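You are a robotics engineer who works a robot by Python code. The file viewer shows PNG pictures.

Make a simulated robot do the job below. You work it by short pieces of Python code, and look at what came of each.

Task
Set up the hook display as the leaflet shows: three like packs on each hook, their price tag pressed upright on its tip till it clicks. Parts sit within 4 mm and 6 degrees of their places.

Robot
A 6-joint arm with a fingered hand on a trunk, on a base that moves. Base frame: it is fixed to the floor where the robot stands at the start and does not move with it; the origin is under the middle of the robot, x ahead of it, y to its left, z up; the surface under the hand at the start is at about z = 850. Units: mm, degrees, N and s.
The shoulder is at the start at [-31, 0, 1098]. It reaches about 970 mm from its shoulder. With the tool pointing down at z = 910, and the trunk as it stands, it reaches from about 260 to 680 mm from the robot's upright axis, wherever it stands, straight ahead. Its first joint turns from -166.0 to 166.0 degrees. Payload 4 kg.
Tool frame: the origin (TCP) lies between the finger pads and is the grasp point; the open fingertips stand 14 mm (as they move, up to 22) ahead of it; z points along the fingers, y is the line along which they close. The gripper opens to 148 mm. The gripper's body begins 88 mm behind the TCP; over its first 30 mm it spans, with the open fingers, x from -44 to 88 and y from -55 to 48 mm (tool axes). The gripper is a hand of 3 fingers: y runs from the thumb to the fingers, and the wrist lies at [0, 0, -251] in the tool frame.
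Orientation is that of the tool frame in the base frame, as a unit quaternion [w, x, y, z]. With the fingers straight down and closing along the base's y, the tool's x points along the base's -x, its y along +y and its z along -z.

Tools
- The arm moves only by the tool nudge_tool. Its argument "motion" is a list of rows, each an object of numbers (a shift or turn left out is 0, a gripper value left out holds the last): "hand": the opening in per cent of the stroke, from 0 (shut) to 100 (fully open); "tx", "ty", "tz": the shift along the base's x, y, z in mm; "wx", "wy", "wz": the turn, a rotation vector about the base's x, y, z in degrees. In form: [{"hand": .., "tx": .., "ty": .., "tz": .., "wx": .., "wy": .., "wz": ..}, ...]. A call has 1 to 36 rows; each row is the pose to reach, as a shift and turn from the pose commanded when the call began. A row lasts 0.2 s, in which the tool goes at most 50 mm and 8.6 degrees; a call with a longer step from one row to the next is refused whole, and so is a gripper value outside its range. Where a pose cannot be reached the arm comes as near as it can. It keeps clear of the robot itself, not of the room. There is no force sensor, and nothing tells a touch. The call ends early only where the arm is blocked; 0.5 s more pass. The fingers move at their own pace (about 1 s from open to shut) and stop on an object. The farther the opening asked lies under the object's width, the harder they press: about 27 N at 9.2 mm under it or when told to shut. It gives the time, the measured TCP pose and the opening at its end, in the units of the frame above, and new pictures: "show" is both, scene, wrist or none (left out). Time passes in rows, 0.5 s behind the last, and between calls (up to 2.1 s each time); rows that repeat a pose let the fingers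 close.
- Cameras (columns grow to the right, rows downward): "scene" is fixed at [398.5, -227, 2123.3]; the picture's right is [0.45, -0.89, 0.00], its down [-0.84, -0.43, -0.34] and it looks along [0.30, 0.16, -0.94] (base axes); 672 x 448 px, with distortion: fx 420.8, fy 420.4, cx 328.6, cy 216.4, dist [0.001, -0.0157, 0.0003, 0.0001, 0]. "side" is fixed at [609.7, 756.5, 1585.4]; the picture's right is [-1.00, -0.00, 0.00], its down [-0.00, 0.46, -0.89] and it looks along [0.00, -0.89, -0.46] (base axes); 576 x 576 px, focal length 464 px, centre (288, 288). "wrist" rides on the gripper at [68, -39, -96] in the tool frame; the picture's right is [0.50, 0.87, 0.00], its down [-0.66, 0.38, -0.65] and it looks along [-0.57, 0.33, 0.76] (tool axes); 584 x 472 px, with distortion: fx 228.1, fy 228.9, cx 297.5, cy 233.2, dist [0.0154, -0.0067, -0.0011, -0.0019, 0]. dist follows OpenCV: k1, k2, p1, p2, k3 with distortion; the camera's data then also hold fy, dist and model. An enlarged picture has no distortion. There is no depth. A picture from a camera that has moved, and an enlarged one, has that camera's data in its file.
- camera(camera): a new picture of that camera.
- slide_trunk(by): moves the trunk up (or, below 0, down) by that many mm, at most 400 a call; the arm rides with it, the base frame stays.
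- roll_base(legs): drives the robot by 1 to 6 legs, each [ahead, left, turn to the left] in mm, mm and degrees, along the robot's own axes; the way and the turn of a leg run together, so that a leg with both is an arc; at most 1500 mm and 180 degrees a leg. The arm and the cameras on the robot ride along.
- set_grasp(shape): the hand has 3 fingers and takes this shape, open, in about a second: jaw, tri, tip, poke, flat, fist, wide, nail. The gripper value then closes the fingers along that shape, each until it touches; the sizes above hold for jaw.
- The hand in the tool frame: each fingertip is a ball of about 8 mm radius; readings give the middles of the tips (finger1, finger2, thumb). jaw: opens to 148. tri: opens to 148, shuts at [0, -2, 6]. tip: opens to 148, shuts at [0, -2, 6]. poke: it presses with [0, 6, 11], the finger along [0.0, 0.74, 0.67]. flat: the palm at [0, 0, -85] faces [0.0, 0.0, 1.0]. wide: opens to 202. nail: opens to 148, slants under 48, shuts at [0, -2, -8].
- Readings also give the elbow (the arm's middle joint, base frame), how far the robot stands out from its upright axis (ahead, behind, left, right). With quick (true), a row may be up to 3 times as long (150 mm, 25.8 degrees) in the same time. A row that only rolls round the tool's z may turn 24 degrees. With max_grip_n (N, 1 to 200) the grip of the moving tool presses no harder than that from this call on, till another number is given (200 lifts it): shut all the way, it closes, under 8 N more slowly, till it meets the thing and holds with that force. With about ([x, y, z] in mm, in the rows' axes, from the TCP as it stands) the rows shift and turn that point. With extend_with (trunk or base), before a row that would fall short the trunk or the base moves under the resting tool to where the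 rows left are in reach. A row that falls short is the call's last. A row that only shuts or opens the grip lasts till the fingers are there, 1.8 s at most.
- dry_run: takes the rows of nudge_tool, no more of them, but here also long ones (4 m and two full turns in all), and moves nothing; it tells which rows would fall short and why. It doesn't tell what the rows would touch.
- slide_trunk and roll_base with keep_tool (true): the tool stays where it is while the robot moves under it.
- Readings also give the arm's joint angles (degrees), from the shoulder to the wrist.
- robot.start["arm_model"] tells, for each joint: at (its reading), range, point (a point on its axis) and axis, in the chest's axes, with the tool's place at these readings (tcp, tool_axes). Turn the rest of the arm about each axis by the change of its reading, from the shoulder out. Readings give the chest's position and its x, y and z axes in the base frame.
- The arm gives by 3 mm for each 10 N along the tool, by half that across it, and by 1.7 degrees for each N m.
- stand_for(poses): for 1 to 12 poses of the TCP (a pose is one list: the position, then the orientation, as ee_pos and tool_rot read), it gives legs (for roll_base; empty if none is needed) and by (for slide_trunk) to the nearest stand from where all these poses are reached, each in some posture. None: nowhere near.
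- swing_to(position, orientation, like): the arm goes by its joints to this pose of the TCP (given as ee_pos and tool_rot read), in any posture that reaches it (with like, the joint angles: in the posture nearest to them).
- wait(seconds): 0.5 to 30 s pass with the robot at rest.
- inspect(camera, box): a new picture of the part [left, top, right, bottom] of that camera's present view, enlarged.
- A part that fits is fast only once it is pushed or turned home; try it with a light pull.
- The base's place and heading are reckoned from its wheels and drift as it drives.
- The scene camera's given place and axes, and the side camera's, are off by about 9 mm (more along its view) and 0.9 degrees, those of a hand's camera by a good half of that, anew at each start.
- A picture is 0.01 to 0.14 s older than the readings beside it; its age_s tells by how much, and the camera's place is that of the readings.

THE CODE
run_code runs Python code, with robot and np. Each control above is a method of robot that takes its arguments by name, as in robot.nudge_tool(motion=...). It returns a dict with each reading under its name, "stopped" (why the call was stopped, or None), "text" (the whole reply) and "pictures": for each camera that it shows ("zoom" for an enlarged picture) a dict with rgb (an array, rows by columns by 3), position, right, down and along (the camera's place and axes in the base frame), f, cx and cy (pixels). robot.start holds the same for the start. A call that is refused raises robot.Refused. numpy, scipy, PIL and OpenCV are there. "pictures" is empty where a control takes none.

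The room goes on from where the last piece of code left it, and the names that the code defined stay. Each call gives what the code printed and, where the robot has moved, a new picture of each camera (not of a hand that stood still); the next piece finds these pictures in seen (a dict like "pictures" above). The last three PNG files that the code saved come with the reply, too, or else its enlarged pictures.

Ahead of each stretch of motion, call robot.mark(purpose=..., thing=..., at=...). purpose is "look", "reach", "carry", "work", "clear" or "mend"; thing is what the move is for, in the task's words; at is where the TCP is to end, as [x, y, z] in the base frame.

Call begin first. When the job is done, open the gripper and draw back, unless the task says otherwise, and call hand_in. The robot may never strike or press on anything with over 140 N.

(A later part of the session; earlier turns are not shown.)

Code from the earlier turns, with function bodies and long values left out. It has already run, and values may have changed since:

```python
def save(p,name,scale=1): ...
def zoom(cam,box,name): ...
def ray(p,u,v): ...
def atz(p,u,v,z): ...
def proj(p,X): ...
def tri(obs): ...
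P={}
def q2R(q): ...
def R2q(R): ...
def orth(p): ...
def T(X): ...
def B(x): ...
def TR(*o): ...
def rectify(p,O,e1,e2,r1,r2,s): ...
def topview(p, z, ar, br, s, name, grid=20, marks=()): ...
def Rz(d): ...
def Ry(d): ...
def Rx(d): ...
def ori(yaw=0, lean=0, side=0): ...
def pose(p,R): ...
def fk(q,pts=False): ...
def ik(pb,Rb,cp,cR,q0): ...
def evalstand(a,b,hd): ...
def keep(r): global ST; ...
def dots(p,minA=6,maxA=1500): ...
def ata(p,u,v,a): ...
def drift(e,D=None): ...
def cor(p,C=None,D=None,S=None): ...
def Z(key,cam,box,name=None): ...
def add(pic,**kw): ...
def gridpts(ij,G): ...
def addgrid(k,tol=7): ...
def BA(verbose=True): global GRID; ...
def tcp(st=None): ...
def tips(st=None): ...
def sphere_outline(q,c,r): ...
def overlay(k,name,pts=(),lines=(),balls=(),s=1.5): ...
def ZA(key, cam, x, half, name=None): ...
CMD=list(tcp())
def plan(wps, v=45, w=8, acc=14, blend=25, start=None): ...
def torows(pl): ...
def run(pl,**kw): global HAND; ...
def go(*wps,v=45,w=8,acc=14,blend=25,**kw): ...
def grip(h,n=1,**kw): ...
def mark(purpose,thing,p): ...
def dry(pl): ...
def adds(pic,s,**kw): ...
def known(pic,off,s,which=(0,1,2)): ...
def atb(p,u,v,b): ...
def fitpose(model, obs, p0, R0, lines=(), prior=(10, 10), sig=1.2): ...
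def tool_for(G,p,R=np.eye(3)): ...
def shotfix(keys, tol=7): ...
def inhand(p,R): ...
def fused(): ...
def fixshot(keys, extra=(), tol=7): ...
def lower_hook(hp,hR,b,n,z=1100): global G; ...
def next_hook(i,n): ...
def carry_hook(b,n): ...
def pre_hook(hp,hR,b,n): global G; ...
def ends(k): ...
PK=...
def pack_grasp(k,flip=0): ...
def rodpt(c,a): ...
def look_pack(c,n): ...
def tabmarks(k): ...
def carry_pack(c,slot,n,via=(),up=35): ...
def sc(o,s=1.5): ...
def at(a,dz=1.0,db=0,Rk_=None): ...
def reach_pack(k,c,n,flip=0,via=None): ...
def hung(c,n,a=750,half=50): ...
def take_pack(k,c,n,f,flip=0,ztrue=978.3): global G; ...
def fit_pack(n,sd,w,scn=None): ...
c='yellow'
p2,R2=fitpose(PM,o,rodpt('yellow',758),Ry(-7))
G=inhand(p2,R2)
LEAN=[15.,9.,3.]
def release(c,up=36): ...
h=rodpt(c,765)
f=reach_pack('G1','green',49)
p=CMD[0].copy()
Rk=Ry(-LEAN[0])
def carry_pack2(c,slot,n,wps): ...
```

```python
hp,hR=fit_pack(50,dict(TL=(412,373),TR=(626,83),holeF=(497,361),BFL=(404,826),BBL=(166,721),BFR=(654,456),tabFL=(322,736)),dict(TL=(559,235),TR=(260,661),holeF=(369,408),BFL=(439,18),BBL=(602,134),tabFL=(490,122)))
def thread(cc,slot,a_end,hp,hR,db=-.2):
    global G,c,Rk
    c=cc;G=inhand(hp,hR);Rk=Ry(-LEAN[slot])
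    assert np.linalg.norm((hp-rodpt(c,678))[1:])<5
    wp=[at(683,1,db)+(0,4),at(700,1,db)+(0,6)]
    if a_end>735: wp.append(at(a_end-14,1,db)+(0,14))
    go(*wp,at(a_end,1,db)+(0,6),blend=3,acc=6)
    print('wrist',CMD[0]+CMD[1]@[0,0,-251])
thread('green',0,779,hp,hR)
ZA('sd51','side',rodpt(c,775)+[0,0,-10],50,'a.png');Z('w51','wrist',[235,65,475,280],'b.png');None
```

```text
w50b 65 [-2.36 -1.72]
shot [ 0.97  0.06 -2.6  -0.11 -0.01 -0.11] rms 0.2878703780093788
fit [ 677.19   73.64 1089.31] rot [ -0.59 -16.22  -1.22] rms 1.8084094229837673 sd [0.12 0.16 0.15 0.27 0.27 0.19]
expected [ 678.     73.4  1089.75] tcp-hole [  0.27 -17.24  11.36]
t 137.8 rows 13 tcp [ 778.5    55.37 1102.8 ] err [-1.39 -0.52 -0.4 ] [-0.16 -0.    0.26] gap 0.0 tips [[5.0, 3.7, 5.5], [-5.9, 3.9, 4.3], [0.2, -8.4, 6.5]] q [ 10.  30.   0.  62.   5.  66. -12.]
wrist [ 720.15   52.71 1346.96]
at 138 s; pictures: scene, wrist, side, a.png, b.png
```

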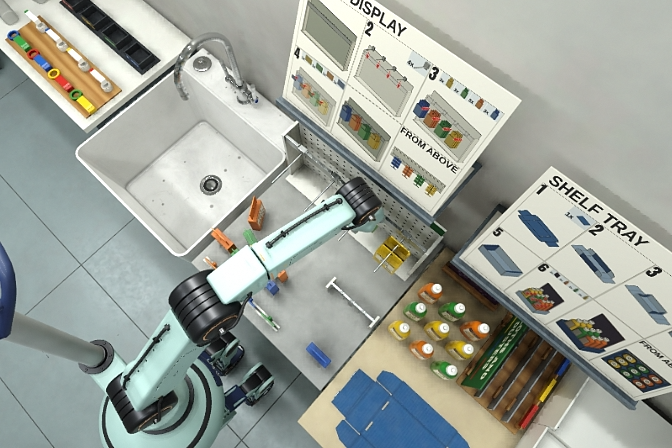

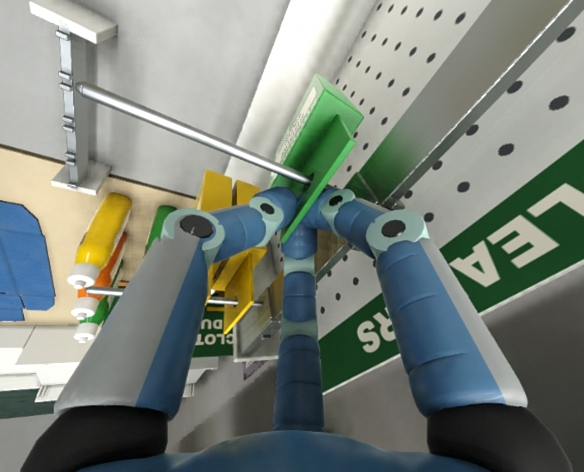

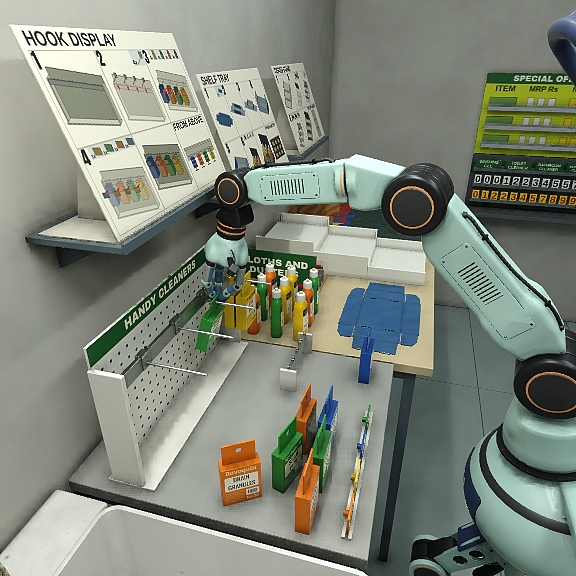

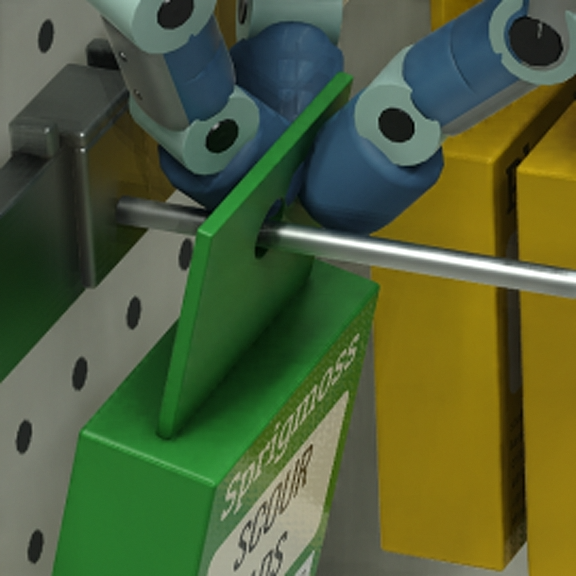

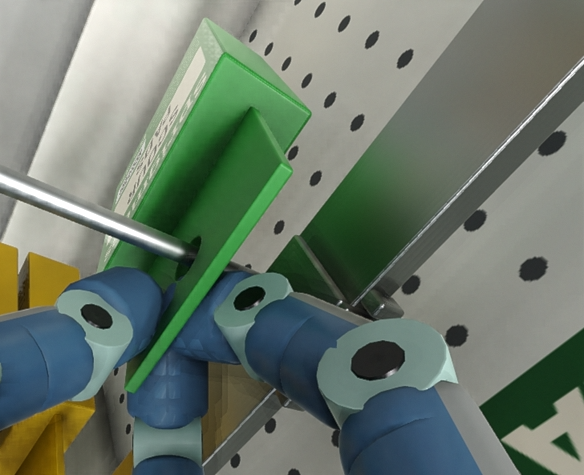

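```python
def release(c,up=36):
    p,R=CMD[0].copy(),CMD[1].copy()
    mark('clear',c+' pack',p+[-5,-5,up])
    run([(p+[0,.5,1.8],R,0.),(p+[0,.5,4],R,9.),(p+[0,-1.5,9],R,9.),(p+[-.5,-4,16],R,9.),(p+[-2,-5,26],R,9.),(p+[-5,-5,up],R,12.)])
release('green')
f=reach_pack('G3','green',52);hung('green',52)
```

```text
t 139.4 rows 6 tcp [ 775.64   50.32 1139.8 ] err [ 0.75 -0.57  0.6 ] [-0.14 -0.16  0.26] gap 16.6 tips [[14.0, 7.9, 6.3], [-13.6, 7.6, 6.1], [0.0, -16.7, 6.0]] q [ 11.  29.   0.  57.   5.  72. -12.]
t 143.5 rows 16 tcp [494.58 252.55 978.8 ] err [-2.29  1.78 -0.7 ] [0.05 0.25 0.1 ] gap 28.5 tips [[19.5, 11.1, 6.2], [-19.9, 11.8, 6.4], [-0.1, -22.7, 5.6]] q [-15.   5.   0. 123.  -3.  44.  18.]
read-CMD [-2.29  1.78 -0.7 ] cam-CMD [-1.18  0.29 -0.83]
at 144 s; pictures: scene, wrist, side, b.png, a.png, c.png
```

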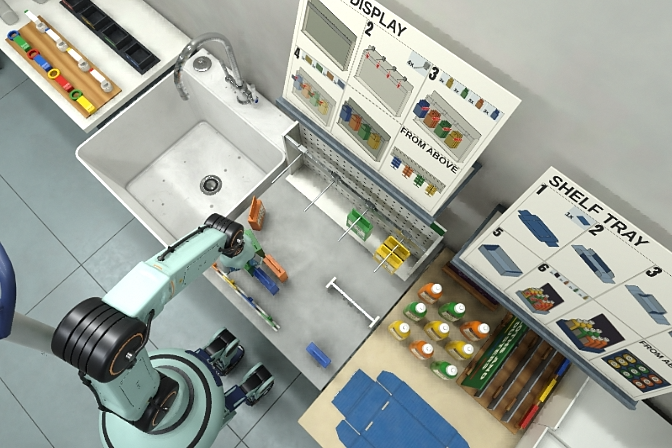

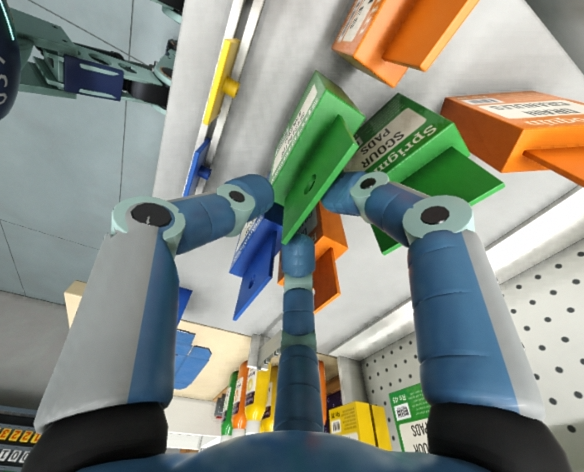

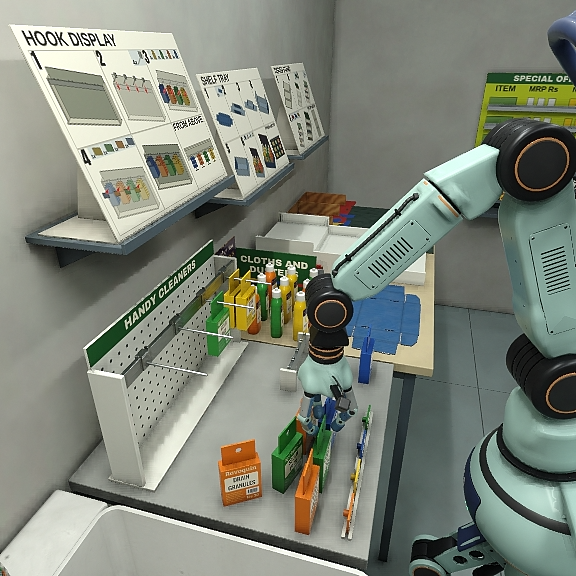

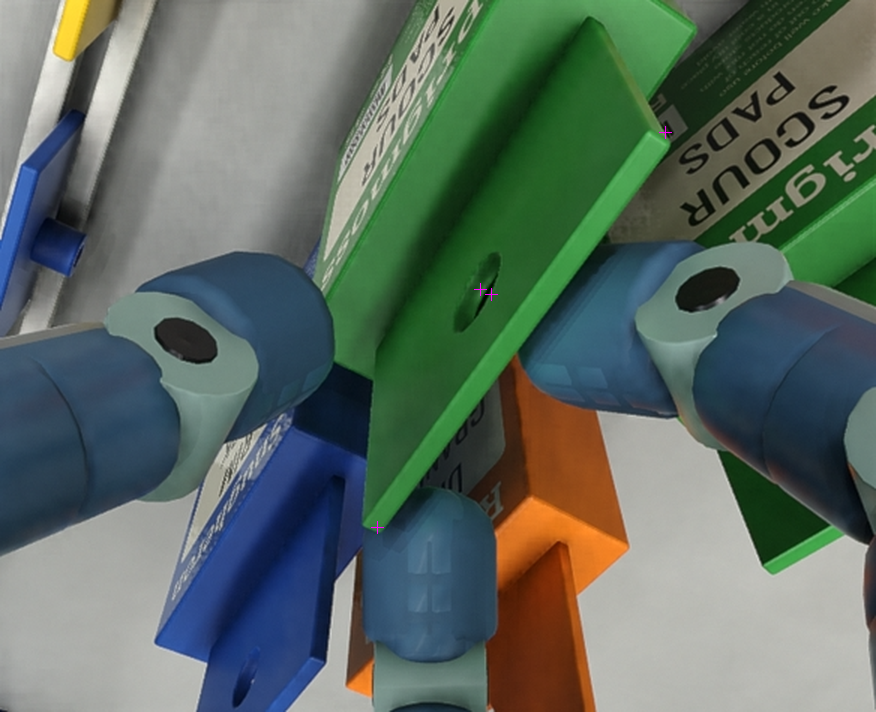

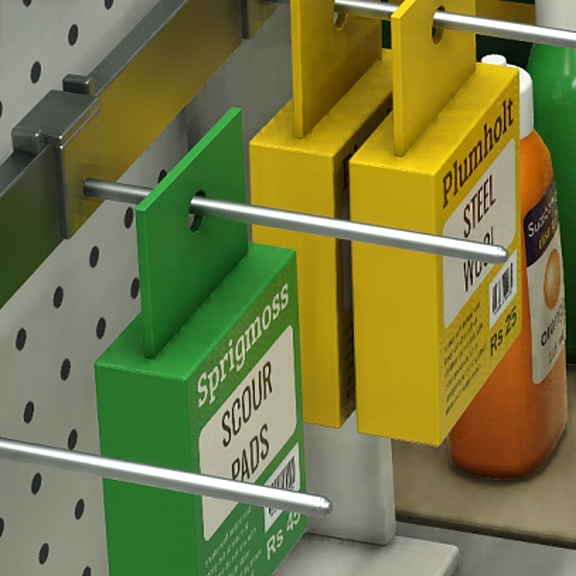

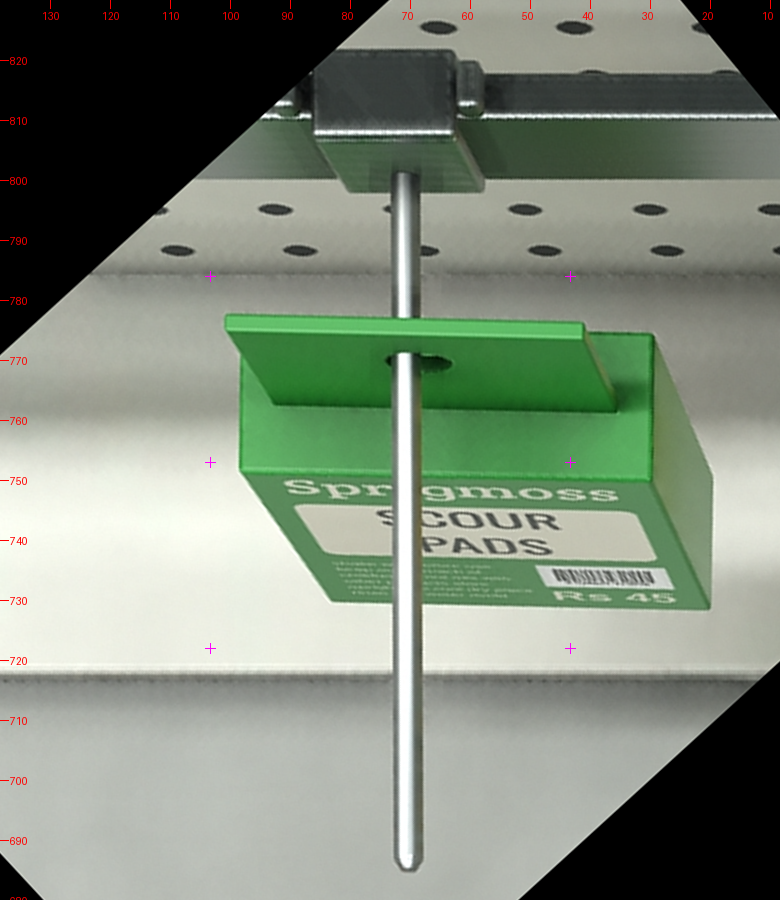

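```python
take_pack('G3','green',53,f)
p=CMD[0].copy()
carry_pack2('green',1,53,lambda pt,Rt:[(p+[0,0,30],None,0,20),(p+[0,0,155],None,0),(np.array([610,100,1135.]),None,0),(pt+[-22,0,3],Rt,0)])
```

```text
trim [ 1.3  -0.78  0.  ]
t 144.0 rows 1 tcp [495.75 249.45 977.6 ] err [-2.43 -0.55 -1.9 ] [0.05 0.25 0.1 ] gap 28.5 tips [[19.5, 11.1, 6.2], [-19.9, 11.8, 6.4], [-0.1, -22.7, 5.6]] q [-15.   5.   0. 123.  -3.  44.  17.]
t 145.7 rows 3 tcp [495.66 249.43 977.5 ] err [-2.52 -0.58 -2.  ] [0.05 0.25 0.1 ] gap 1.2 tips [[5.5, 5.1, 4.3], [-4.7, 5.7, 4.7], [-0.1, -7.7, 6.2]] q [-15.   5.   0. 123.  -3.  44.  17.]
G [17.24 -2.26 10.44]
t 150.0 rows 19 tcp [ 677.44   55.71 1099.9 ] err [-0.71 -0.39 -0.44] [-0.07  0.    0.41] gap 0.0 tips [[5.5, 3.4, 5.4], [-6.3, 4.4, 5.0], [-0.6, -8.8, 5.9]] q [ 12.  16.   0.  85.   4.  62. -12.]
read-CMD [-0.71 -0.39 -0.44] cam-CMD [-1.41 -2.21 -0.92]
at 150 s; pictures: scene, wrist, side, a.png, b.png, c.png
```

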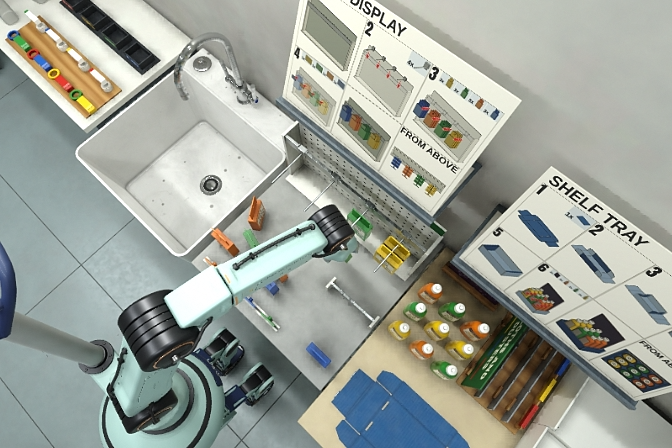

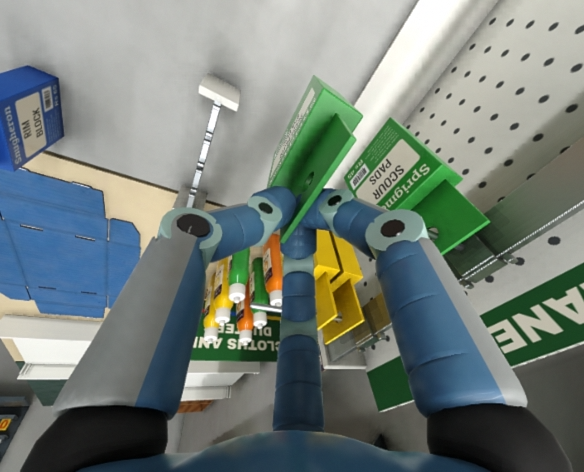

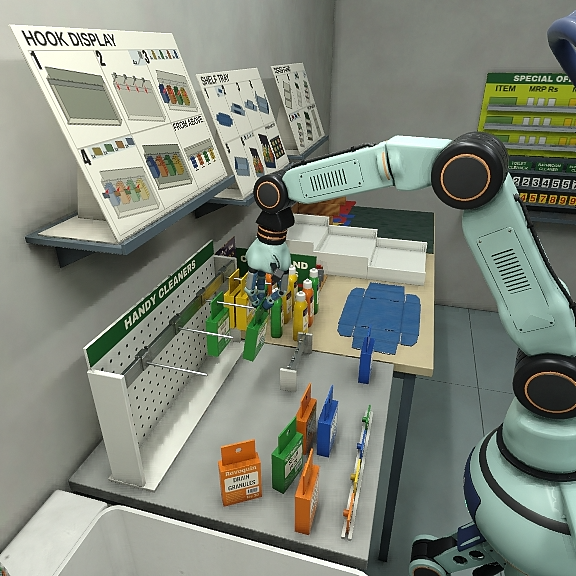

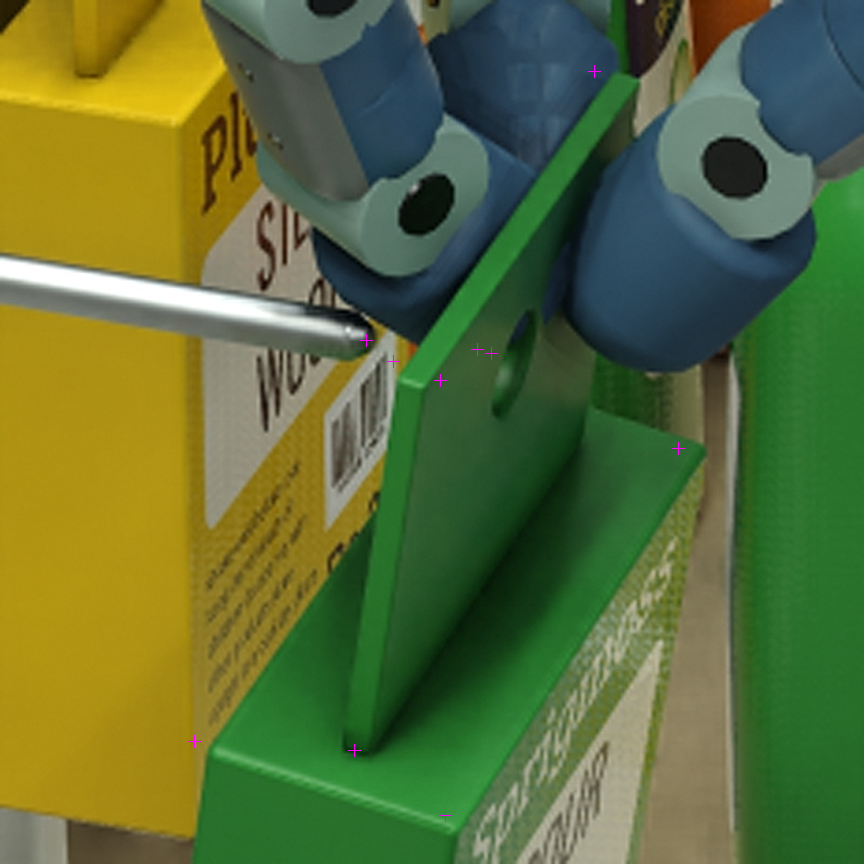

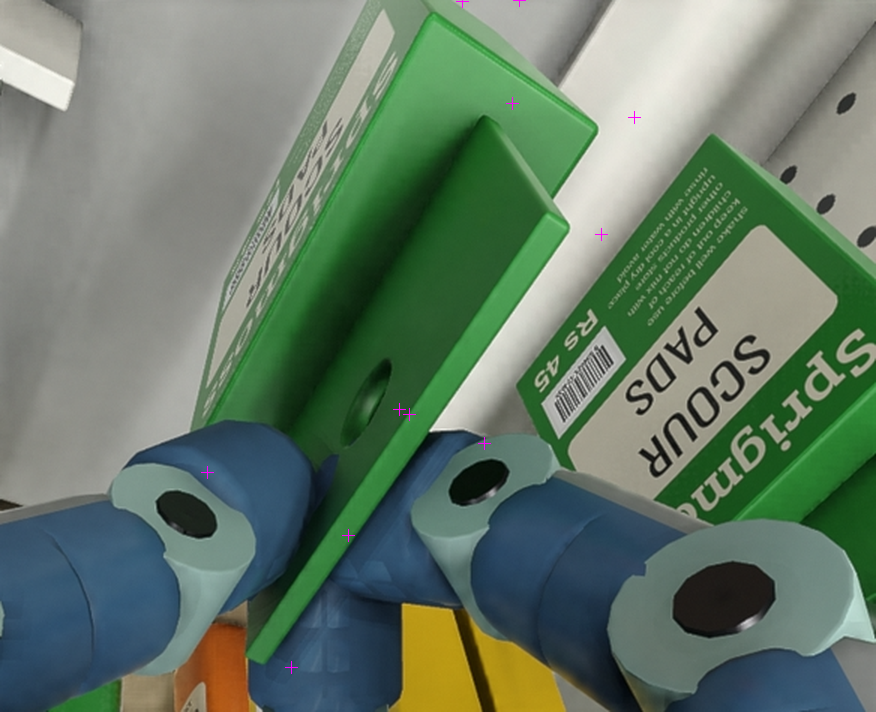

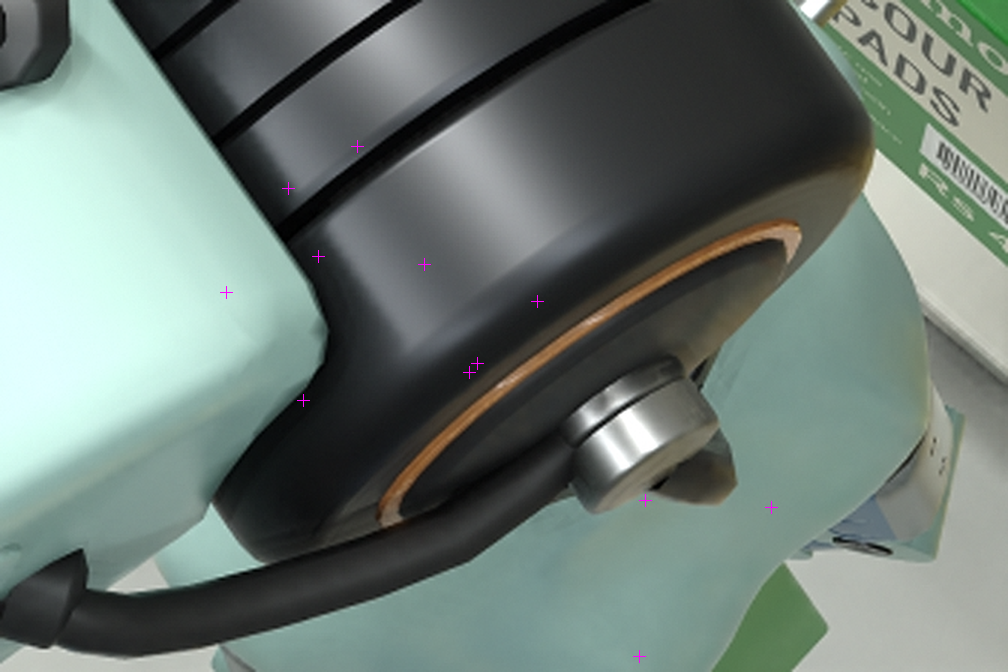

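```python
hp,hR=fit_pack(53,dict(TL=(411,381),TR=(626,77),holeF=(514,363),BFL=(456,834),BBL=(213,749),BFR=(705,453),tabFL=(372,754)),dict(TL=(560,221),TR=(257,661),holeF=(366,403),BFL=(431,12),BBL=(597,128),tabFL=(483,117)))
thread('green',1,758.8,hp,hR)
ZA('sd54','side',rodpt(c,765)+[0,0,-45],85,'a.png');Z('w54','wrist',[235,65,475,280],'b.png');None
```

```text
w53b 39 [-1.47 -1.67]
shot [ 0.94 -0.01 -1.44 -0.06 -0.02 -0.08] rms 0.26266299086296613
fit [ 675.62   72.81 1088.64] rot [ -1.84 -10.1   -1.15] rms 1.8886184918548405 sd [0.12 0.16 0.17 0.26 0.26 0.18]
expected [ 678.     73.4  1089.75] tcp-hole [  2.54 -16.71  11.7 ]
t 152.8 rows 12 tcp [ 760.43   55.04 1101.5 ] err [-1.5  -1.17 -1.17] [-0.16  0.01  0.34] gap 0.0 tips [[5.5, 3.4, 5.4], [-5.0, 4.0, 3.8], [0.3, -7.9, 5.8]] q [ 11.  31.   0.  58.   5.  75. -12.]
wrist [ 727.53   47.85 1351.15]
at 153 s; pictures: scene, wrist, side, a.png, b.png
```

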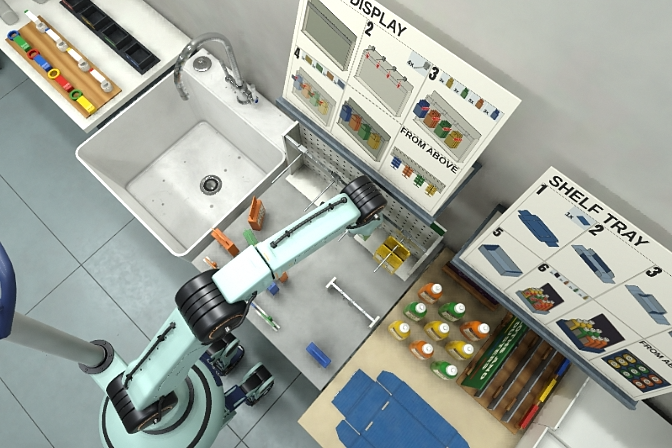

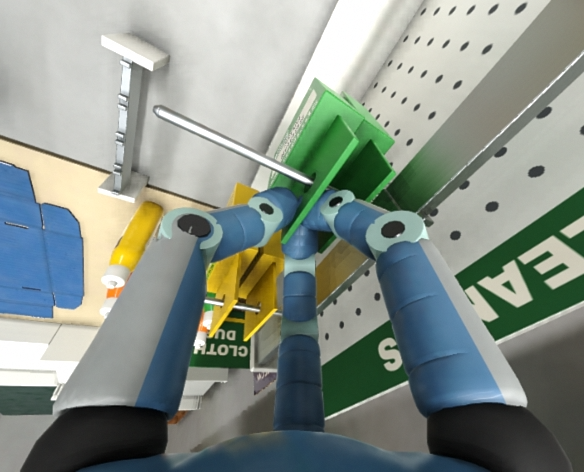

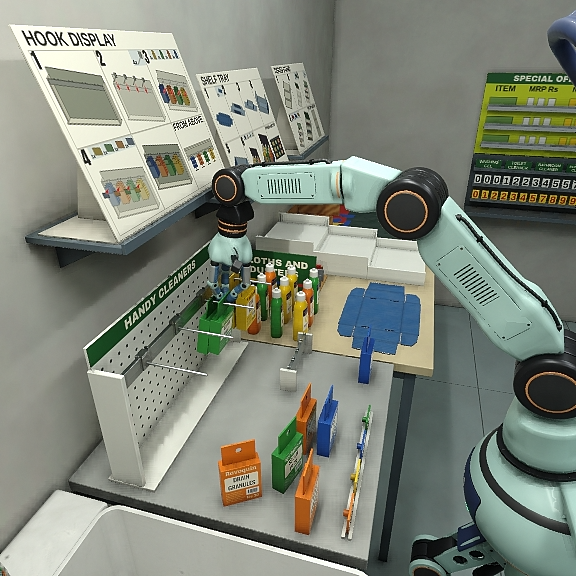

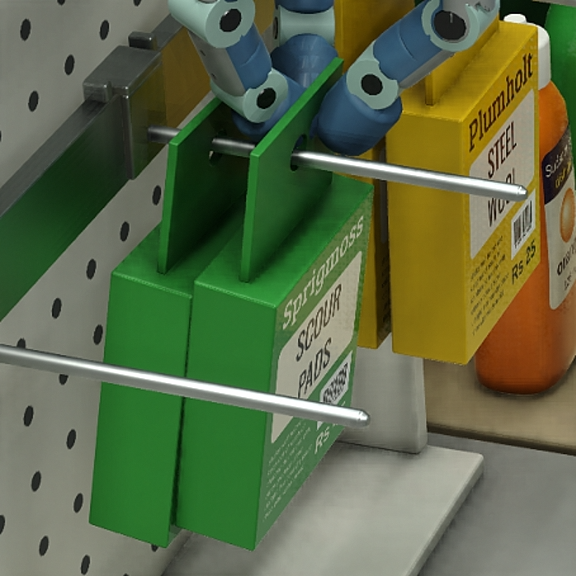

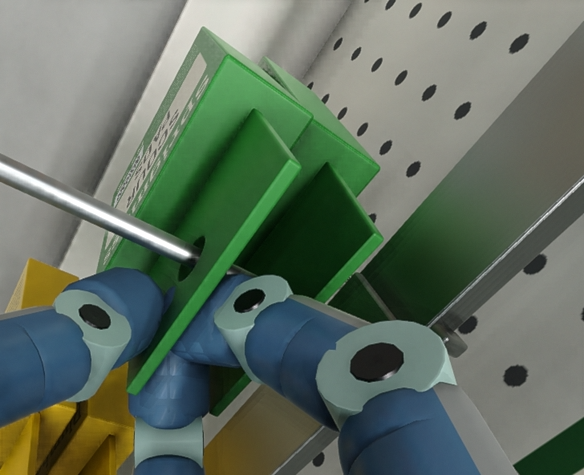

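```python
go(at(755.8,1,0)+(0,3),acc=4)
release('green')
f=reach_pack('G2','green',55);hung('green',55)
```

```text
t 153.5 rows 2 tcp [ 758.58   55.35 1101.8 ] err [-0.36 -1.06 -0.8 ] [-0.16  0.01  0.34] gap 0.0 tips [[5.5, 3.4, 5.4], [-5.0, 4.0, 3.8], [0.3, -7.9, 5.8]] q [ 11.  31.   0.  59.   5.  74. -12.]
t 155.2 rows 6 tcp [ 752.59   50.37 1137.1 ] err [-1.34 -1.03 -1.5 ] [-0.16  0.01  0.34] gap 17.6 tips [[14.9, 8.2, 6.3], [-13.7, 7.3, 5.4], [0.3, -16.8, 6.0]] q [ 12.  30.   0.  55.   5.  79. -12.]
t 159.0 rows 15 tcp [550.25 270.36 979.5 ] err [-0.5   1.21  0.  ] [-0.08  0.24  0.25] gap 29.4 tips [[20.2, 11.2, 5.1], [-20.2, 11.2, 5.9], [0.0, -23.2, 6.2]] q [-16.  12.   0. 112.  -3.  48.  33.]
read-CMD [-0.5   1.21  0.  ] cam-CMD [ 0.52  0.59 -0.78]
at 159 s; pictures: scene, wrist, side, b.png, a.png, c.png
```

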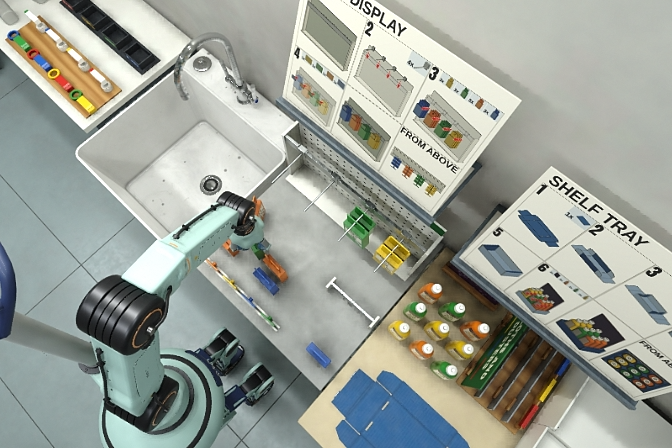

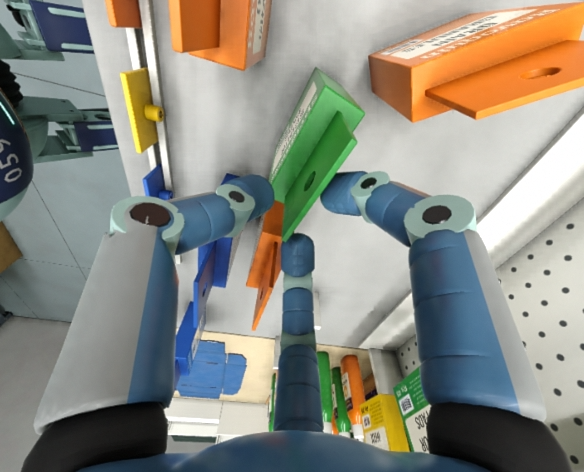

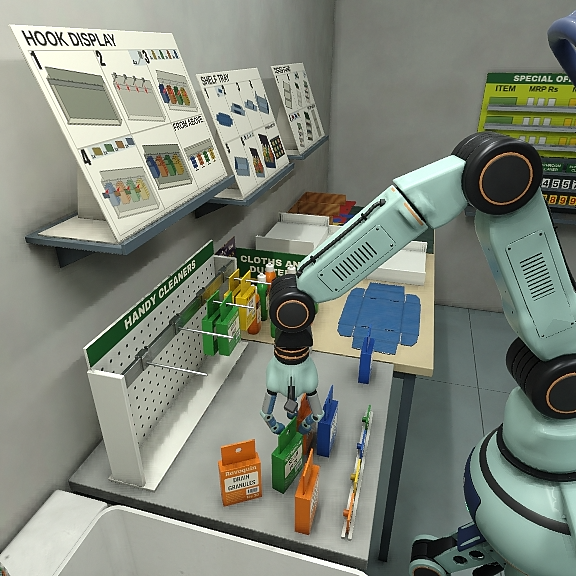

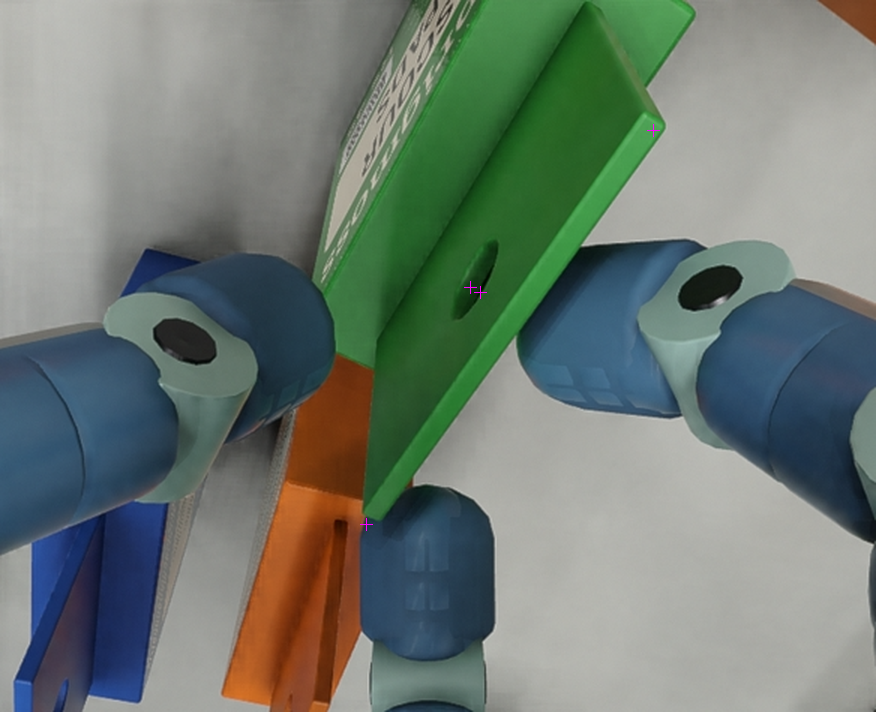

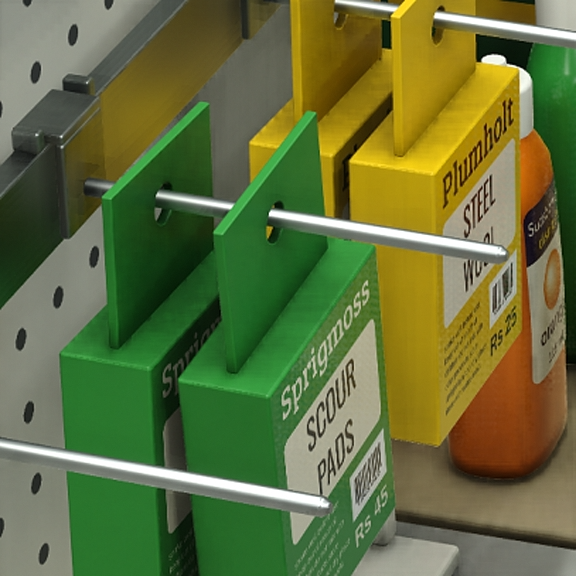

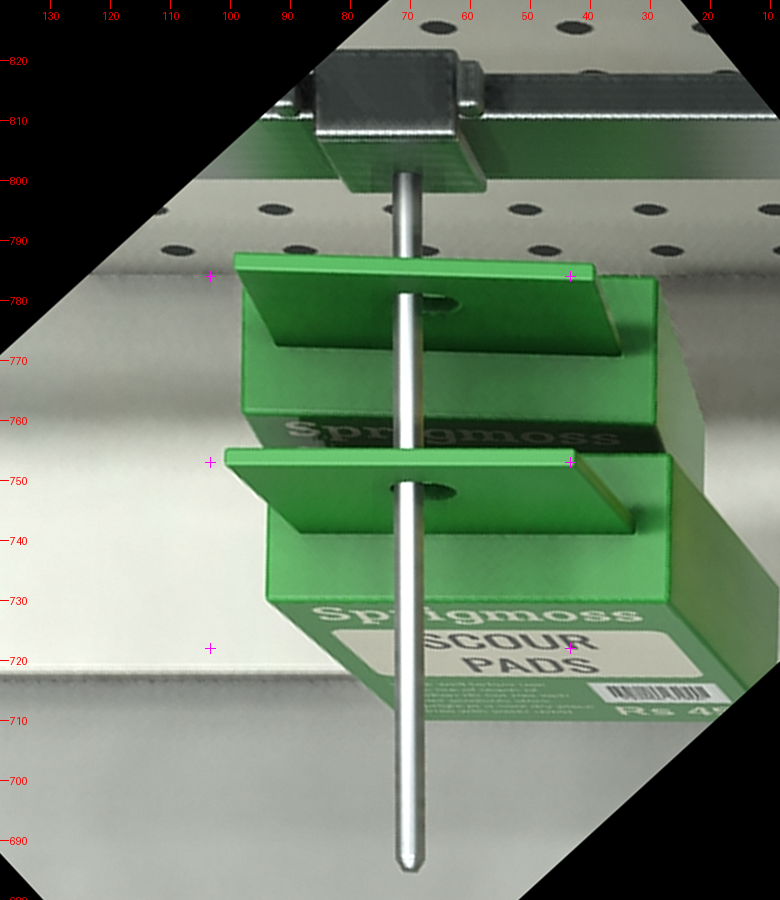

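```python
take_pack('G2','green',56,f)
p=CMD[0].copy()
carry_pack2('green',2,56,lambda pt,Rt:[(p+[0,0,30],None,0,20),(p+[10,0,155],ori(-96),0),(np.array([625,110,1130.]),ori(-92),0),(pt+[-22,0,3],Rt,0)])
```

```text
trim [0. 0. 0.]
t 161.2 rows 3 tcp [550.28 270.26 979.5 ] err [-0.47  1.12  0.  ] [-0.08  0.08  0.25] gap 2.3 tips [[5.6, 4.4, 4.5], [-6.7, 4.5, 5.1], [0.0, -7.3, 5.4]] q [-16.  12.   0. 112.  -3.  48.  33.]
G [16.63 -2.46 10.81]
t 165.4 rows 18 tcp [ 677.39   57.77 1099.2 ] err [-2.07  1.06 -1.45] [-0.07  0.14  0.3 ] gap 2.6 tips [[5.8, 3.5, 4.8], [-4.9, 5.6, 5.8], [0.7, -9.0, 4.8]] q [ 11.  20.   0.  78.   2.  71. -10.]
read-CMD [-2.07  1.06 -1.45] cam-CMD [-1.33  0.79 -0.79]
at 165 s; pictures: scene, wrist, side, a.png, b.png, c.png
```

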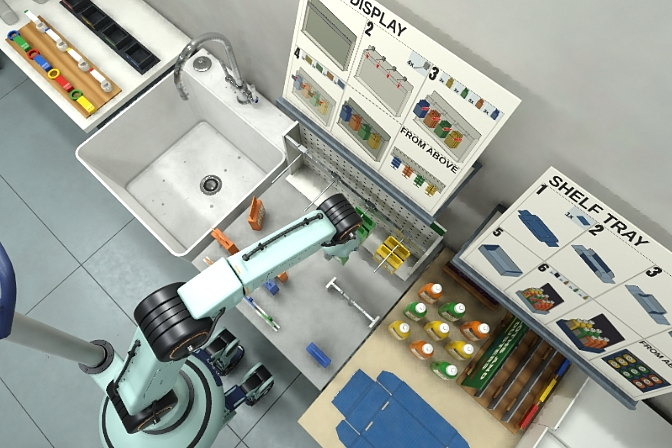

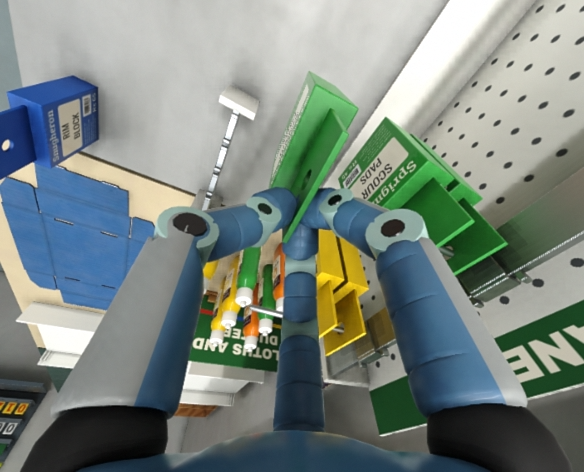

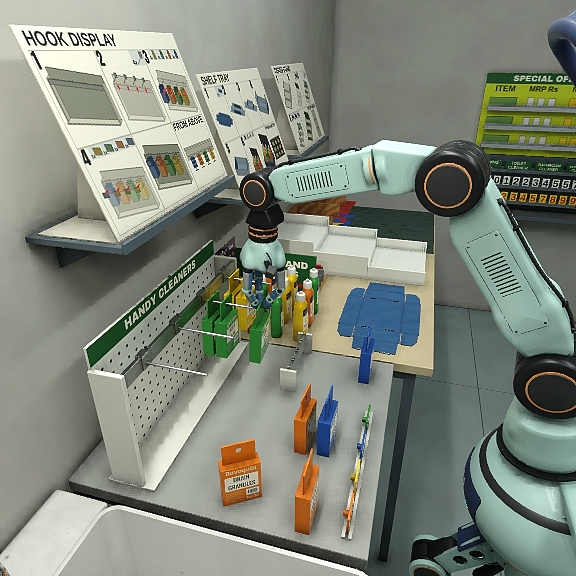

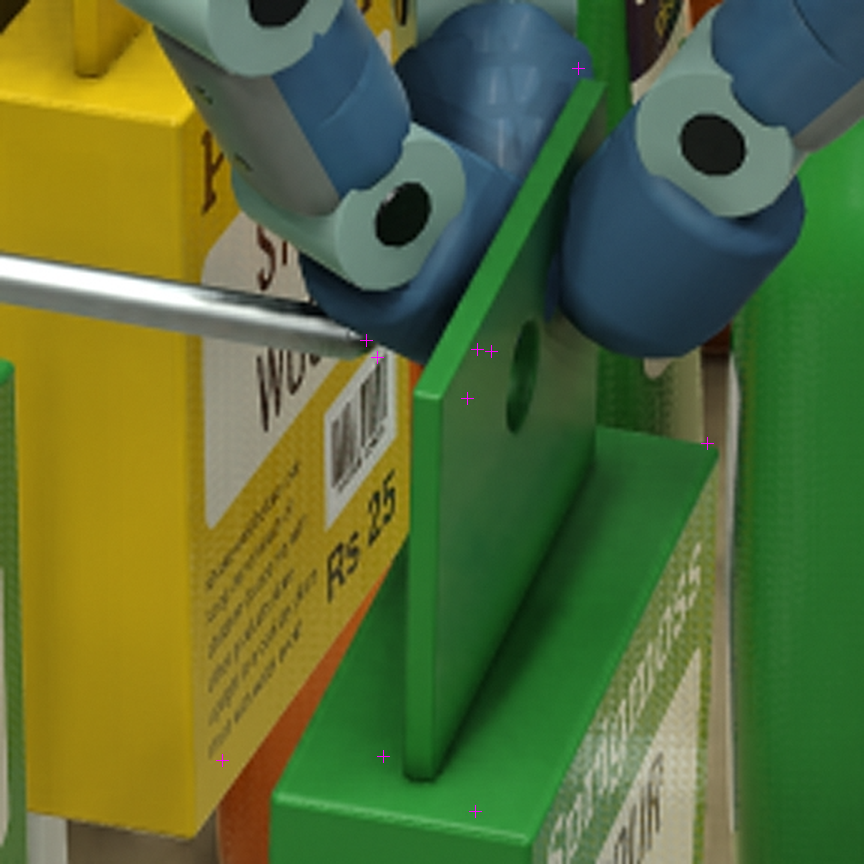

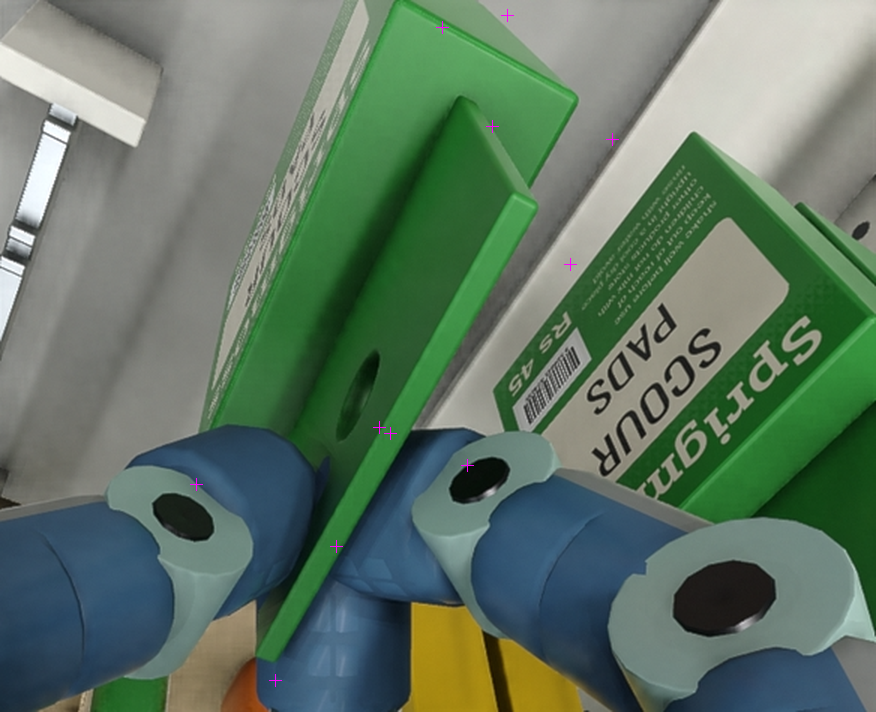

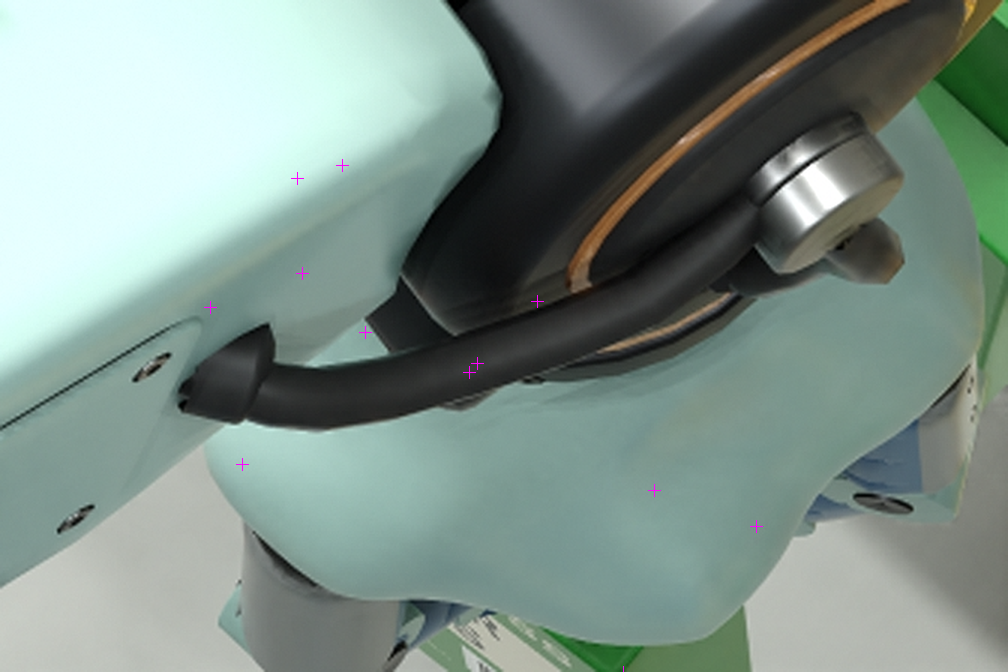

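```python
hp,hR=fit_pack(56,dict(TL=(428,396),TR=(594,81),holeF=(523,377),BFL=(531,841),BBL=(272,795),BFR=(717,449),tabFL=(435,779)),dict(TL=(527,203),TR=(267,658),holeF=(358,395),BFL=(400,-2),BBL=(578,98),tabFL=(459,97)))
print(tips()-hp,(tips()-hp)@hR)
ZA('sd56p','side',rodpt('green',760)+[0,0,-45],85,'a.png');None
```

```text
w56b 37 [-0.04 -0.08]
shot [-0.41  0.49 -0.66 -0.07  0.04 -0.04] rms 0.18368565628282035
fit [ 674.09   74.94 1088.49] rot [-1.67 -3.89  3.55] rms 1.5620159393318294 sd [0.1  0.12 0.14 0.16 0.21 0.17]
expected [ 678.     73.4  1089.75] tcp-hole [  5.37 -18.22  12.16]
[[  7.16 -11.44   6.09]
 [  9.08 -22.18   5.2 ]
 [ -5.43 -16.28   5.47]] [[  6.82 -12.04   5.27]
 [  8.   -22.85   3.96]
 [ -6.06 -16.08   5.38]]
at 165 s; pictures: a.png
```

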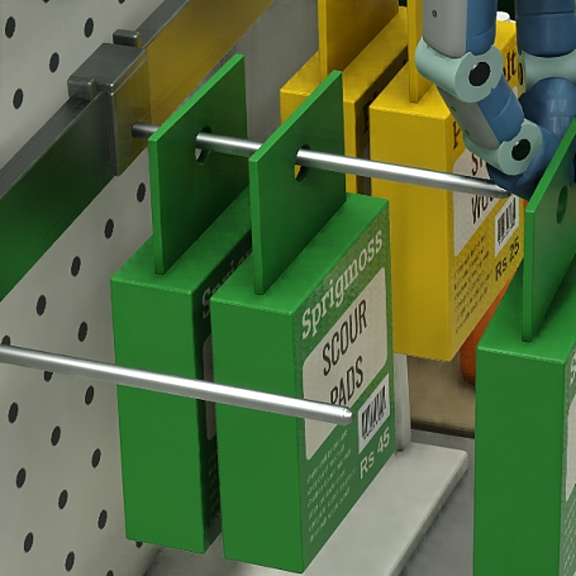

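```python
import inspect as _i
thread('green',2,724,hp,hR)
fused()
ZA('sd57','side',rodpt('green',735)+[0,0,-20],75,'a.png');Z('w57','wrist',[190,60,490,300],'b.png')
```

```text
t 167.9 rows 10 tcp [ 726.03   54.12 1102.6 ] err [-2.39 -0.19  0.32] [ 0.07 -0.13  0.17] gap 2.8 tips [[5.4, 3.3, 5.6], [-3.8, 5.4, 3.7], [0.7, -9.0, 4.8]] q [11. 30.  0. 61.  4. 79. -7.]
wrist [ 718.98   47.3  1353.01]
read-CMD [-2.39 -0.19  0.32] cam-CMD [-0.73 -0.49 -1.7 ]
at 168 s; pictures: scene, wrist, side, a.png, b.png
```

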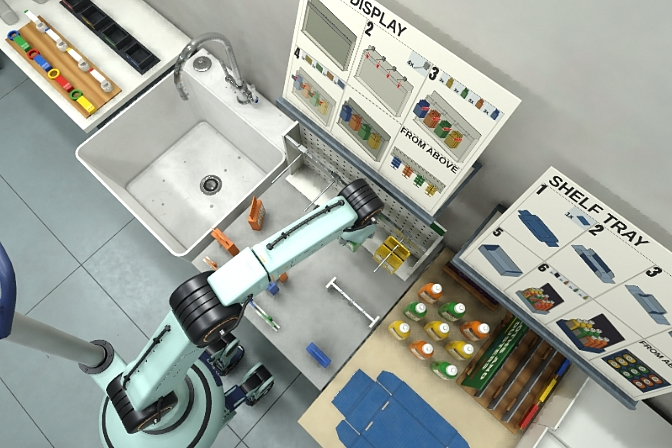

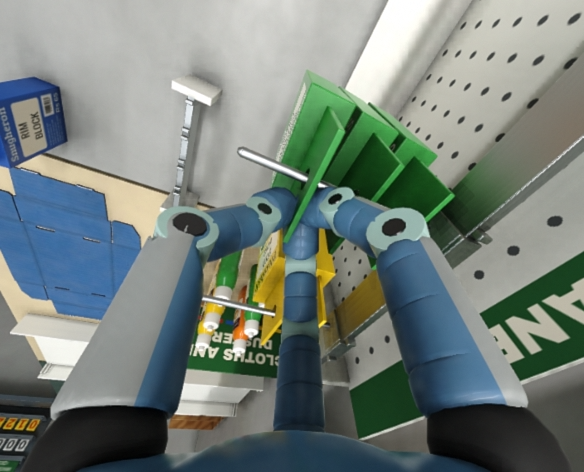

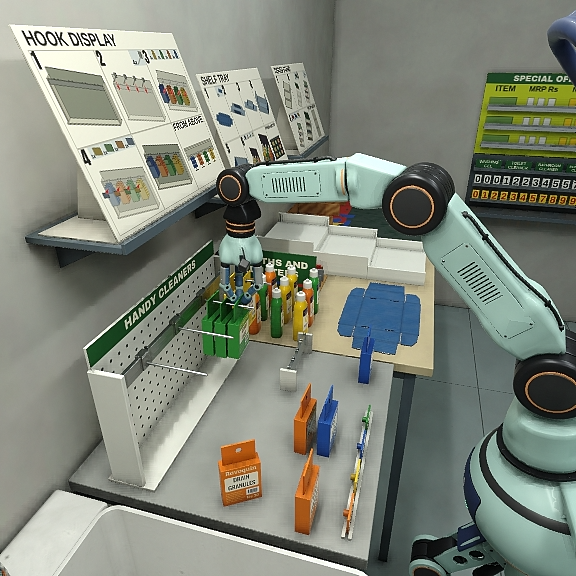

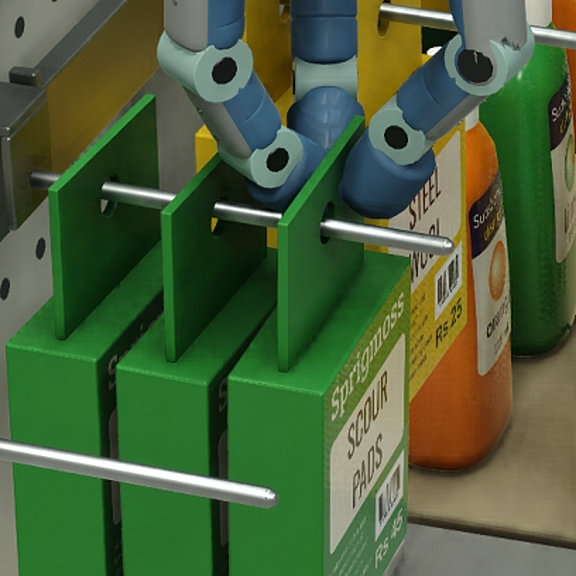

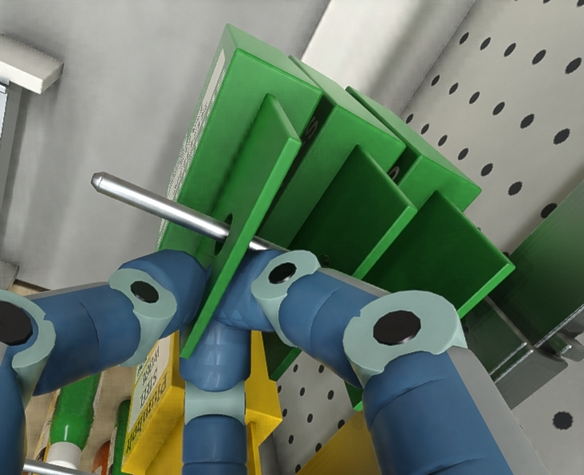

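```python
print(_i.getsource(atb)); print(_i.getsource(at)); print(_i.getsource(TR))
print(TR(('sd57',283,217),('w57',296,143)))
for nm,(u,v) in dict(tip=(452,246),h3=(327,226),h2=(216,211),h1=(105,192)).items(): print(nm,atb('sd57',u,v,73.4))
```

```text
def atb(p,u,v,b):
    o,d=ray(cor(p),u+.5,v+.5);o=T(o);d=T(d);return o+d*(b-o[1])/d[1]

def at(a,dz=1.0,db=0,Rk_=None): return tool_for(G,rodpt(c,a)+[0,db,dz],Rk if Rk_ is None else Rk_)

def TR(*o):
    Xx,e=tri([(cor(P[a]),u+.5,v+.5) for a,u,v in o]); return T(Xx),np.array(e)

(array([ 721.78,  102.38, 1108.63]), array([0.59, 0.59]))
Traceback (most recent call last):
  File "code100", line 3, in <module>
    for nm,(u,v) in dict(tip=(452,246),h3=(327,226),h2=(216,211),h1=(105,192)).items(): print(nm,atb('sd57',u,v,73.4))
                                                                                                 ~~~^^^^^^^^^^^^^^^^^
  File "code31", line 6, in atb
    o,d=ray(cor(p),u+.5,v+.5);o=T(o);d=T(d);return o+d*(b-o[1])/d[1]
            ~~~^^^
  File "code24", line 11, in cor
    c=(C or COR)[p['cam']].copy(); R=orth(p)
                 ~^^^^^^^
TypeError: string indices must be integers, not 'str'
at 168 s; pictures: none, as the robot has not moved
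```

```python
for nm,(u,v) in dict(tip=(452,246),h3=(327,226),h2=(216,211),h1=(105,192)).items(): print(nm,atb(P['sd57'],u,v,73.4))
print(PK)
```

```text
tip [ 688.85   73.4  1089.66]
h3 [ 722.87   73.4  1090.33]
h2 [ 753.58   73.4  1090.11]
h1 [ 784.66   73.4  1091.1 ]
{'O1': (623.6, 350.3, -57.3), 'Y1': (624.7, 231, 9.7), 'G1': (622.9, 136.5, 63.8), 'G2': (552.6, 286.8, -15.7), 'O2': (542.9, 187.1, -4), 'O3': (497.6, 356.3, 0), 'G3': (494, 268.3, -0.4), 'B1': (497.8, 180.6, -1.8), 'Y2': (np.float64(574.510159820803), np.float64(45.26022381423704), np.float64(-7.526186041835817)), 'B2': (450.3, -73.6, -0.5)}
at 168 s; pictures: none, as the robot has not moved
```

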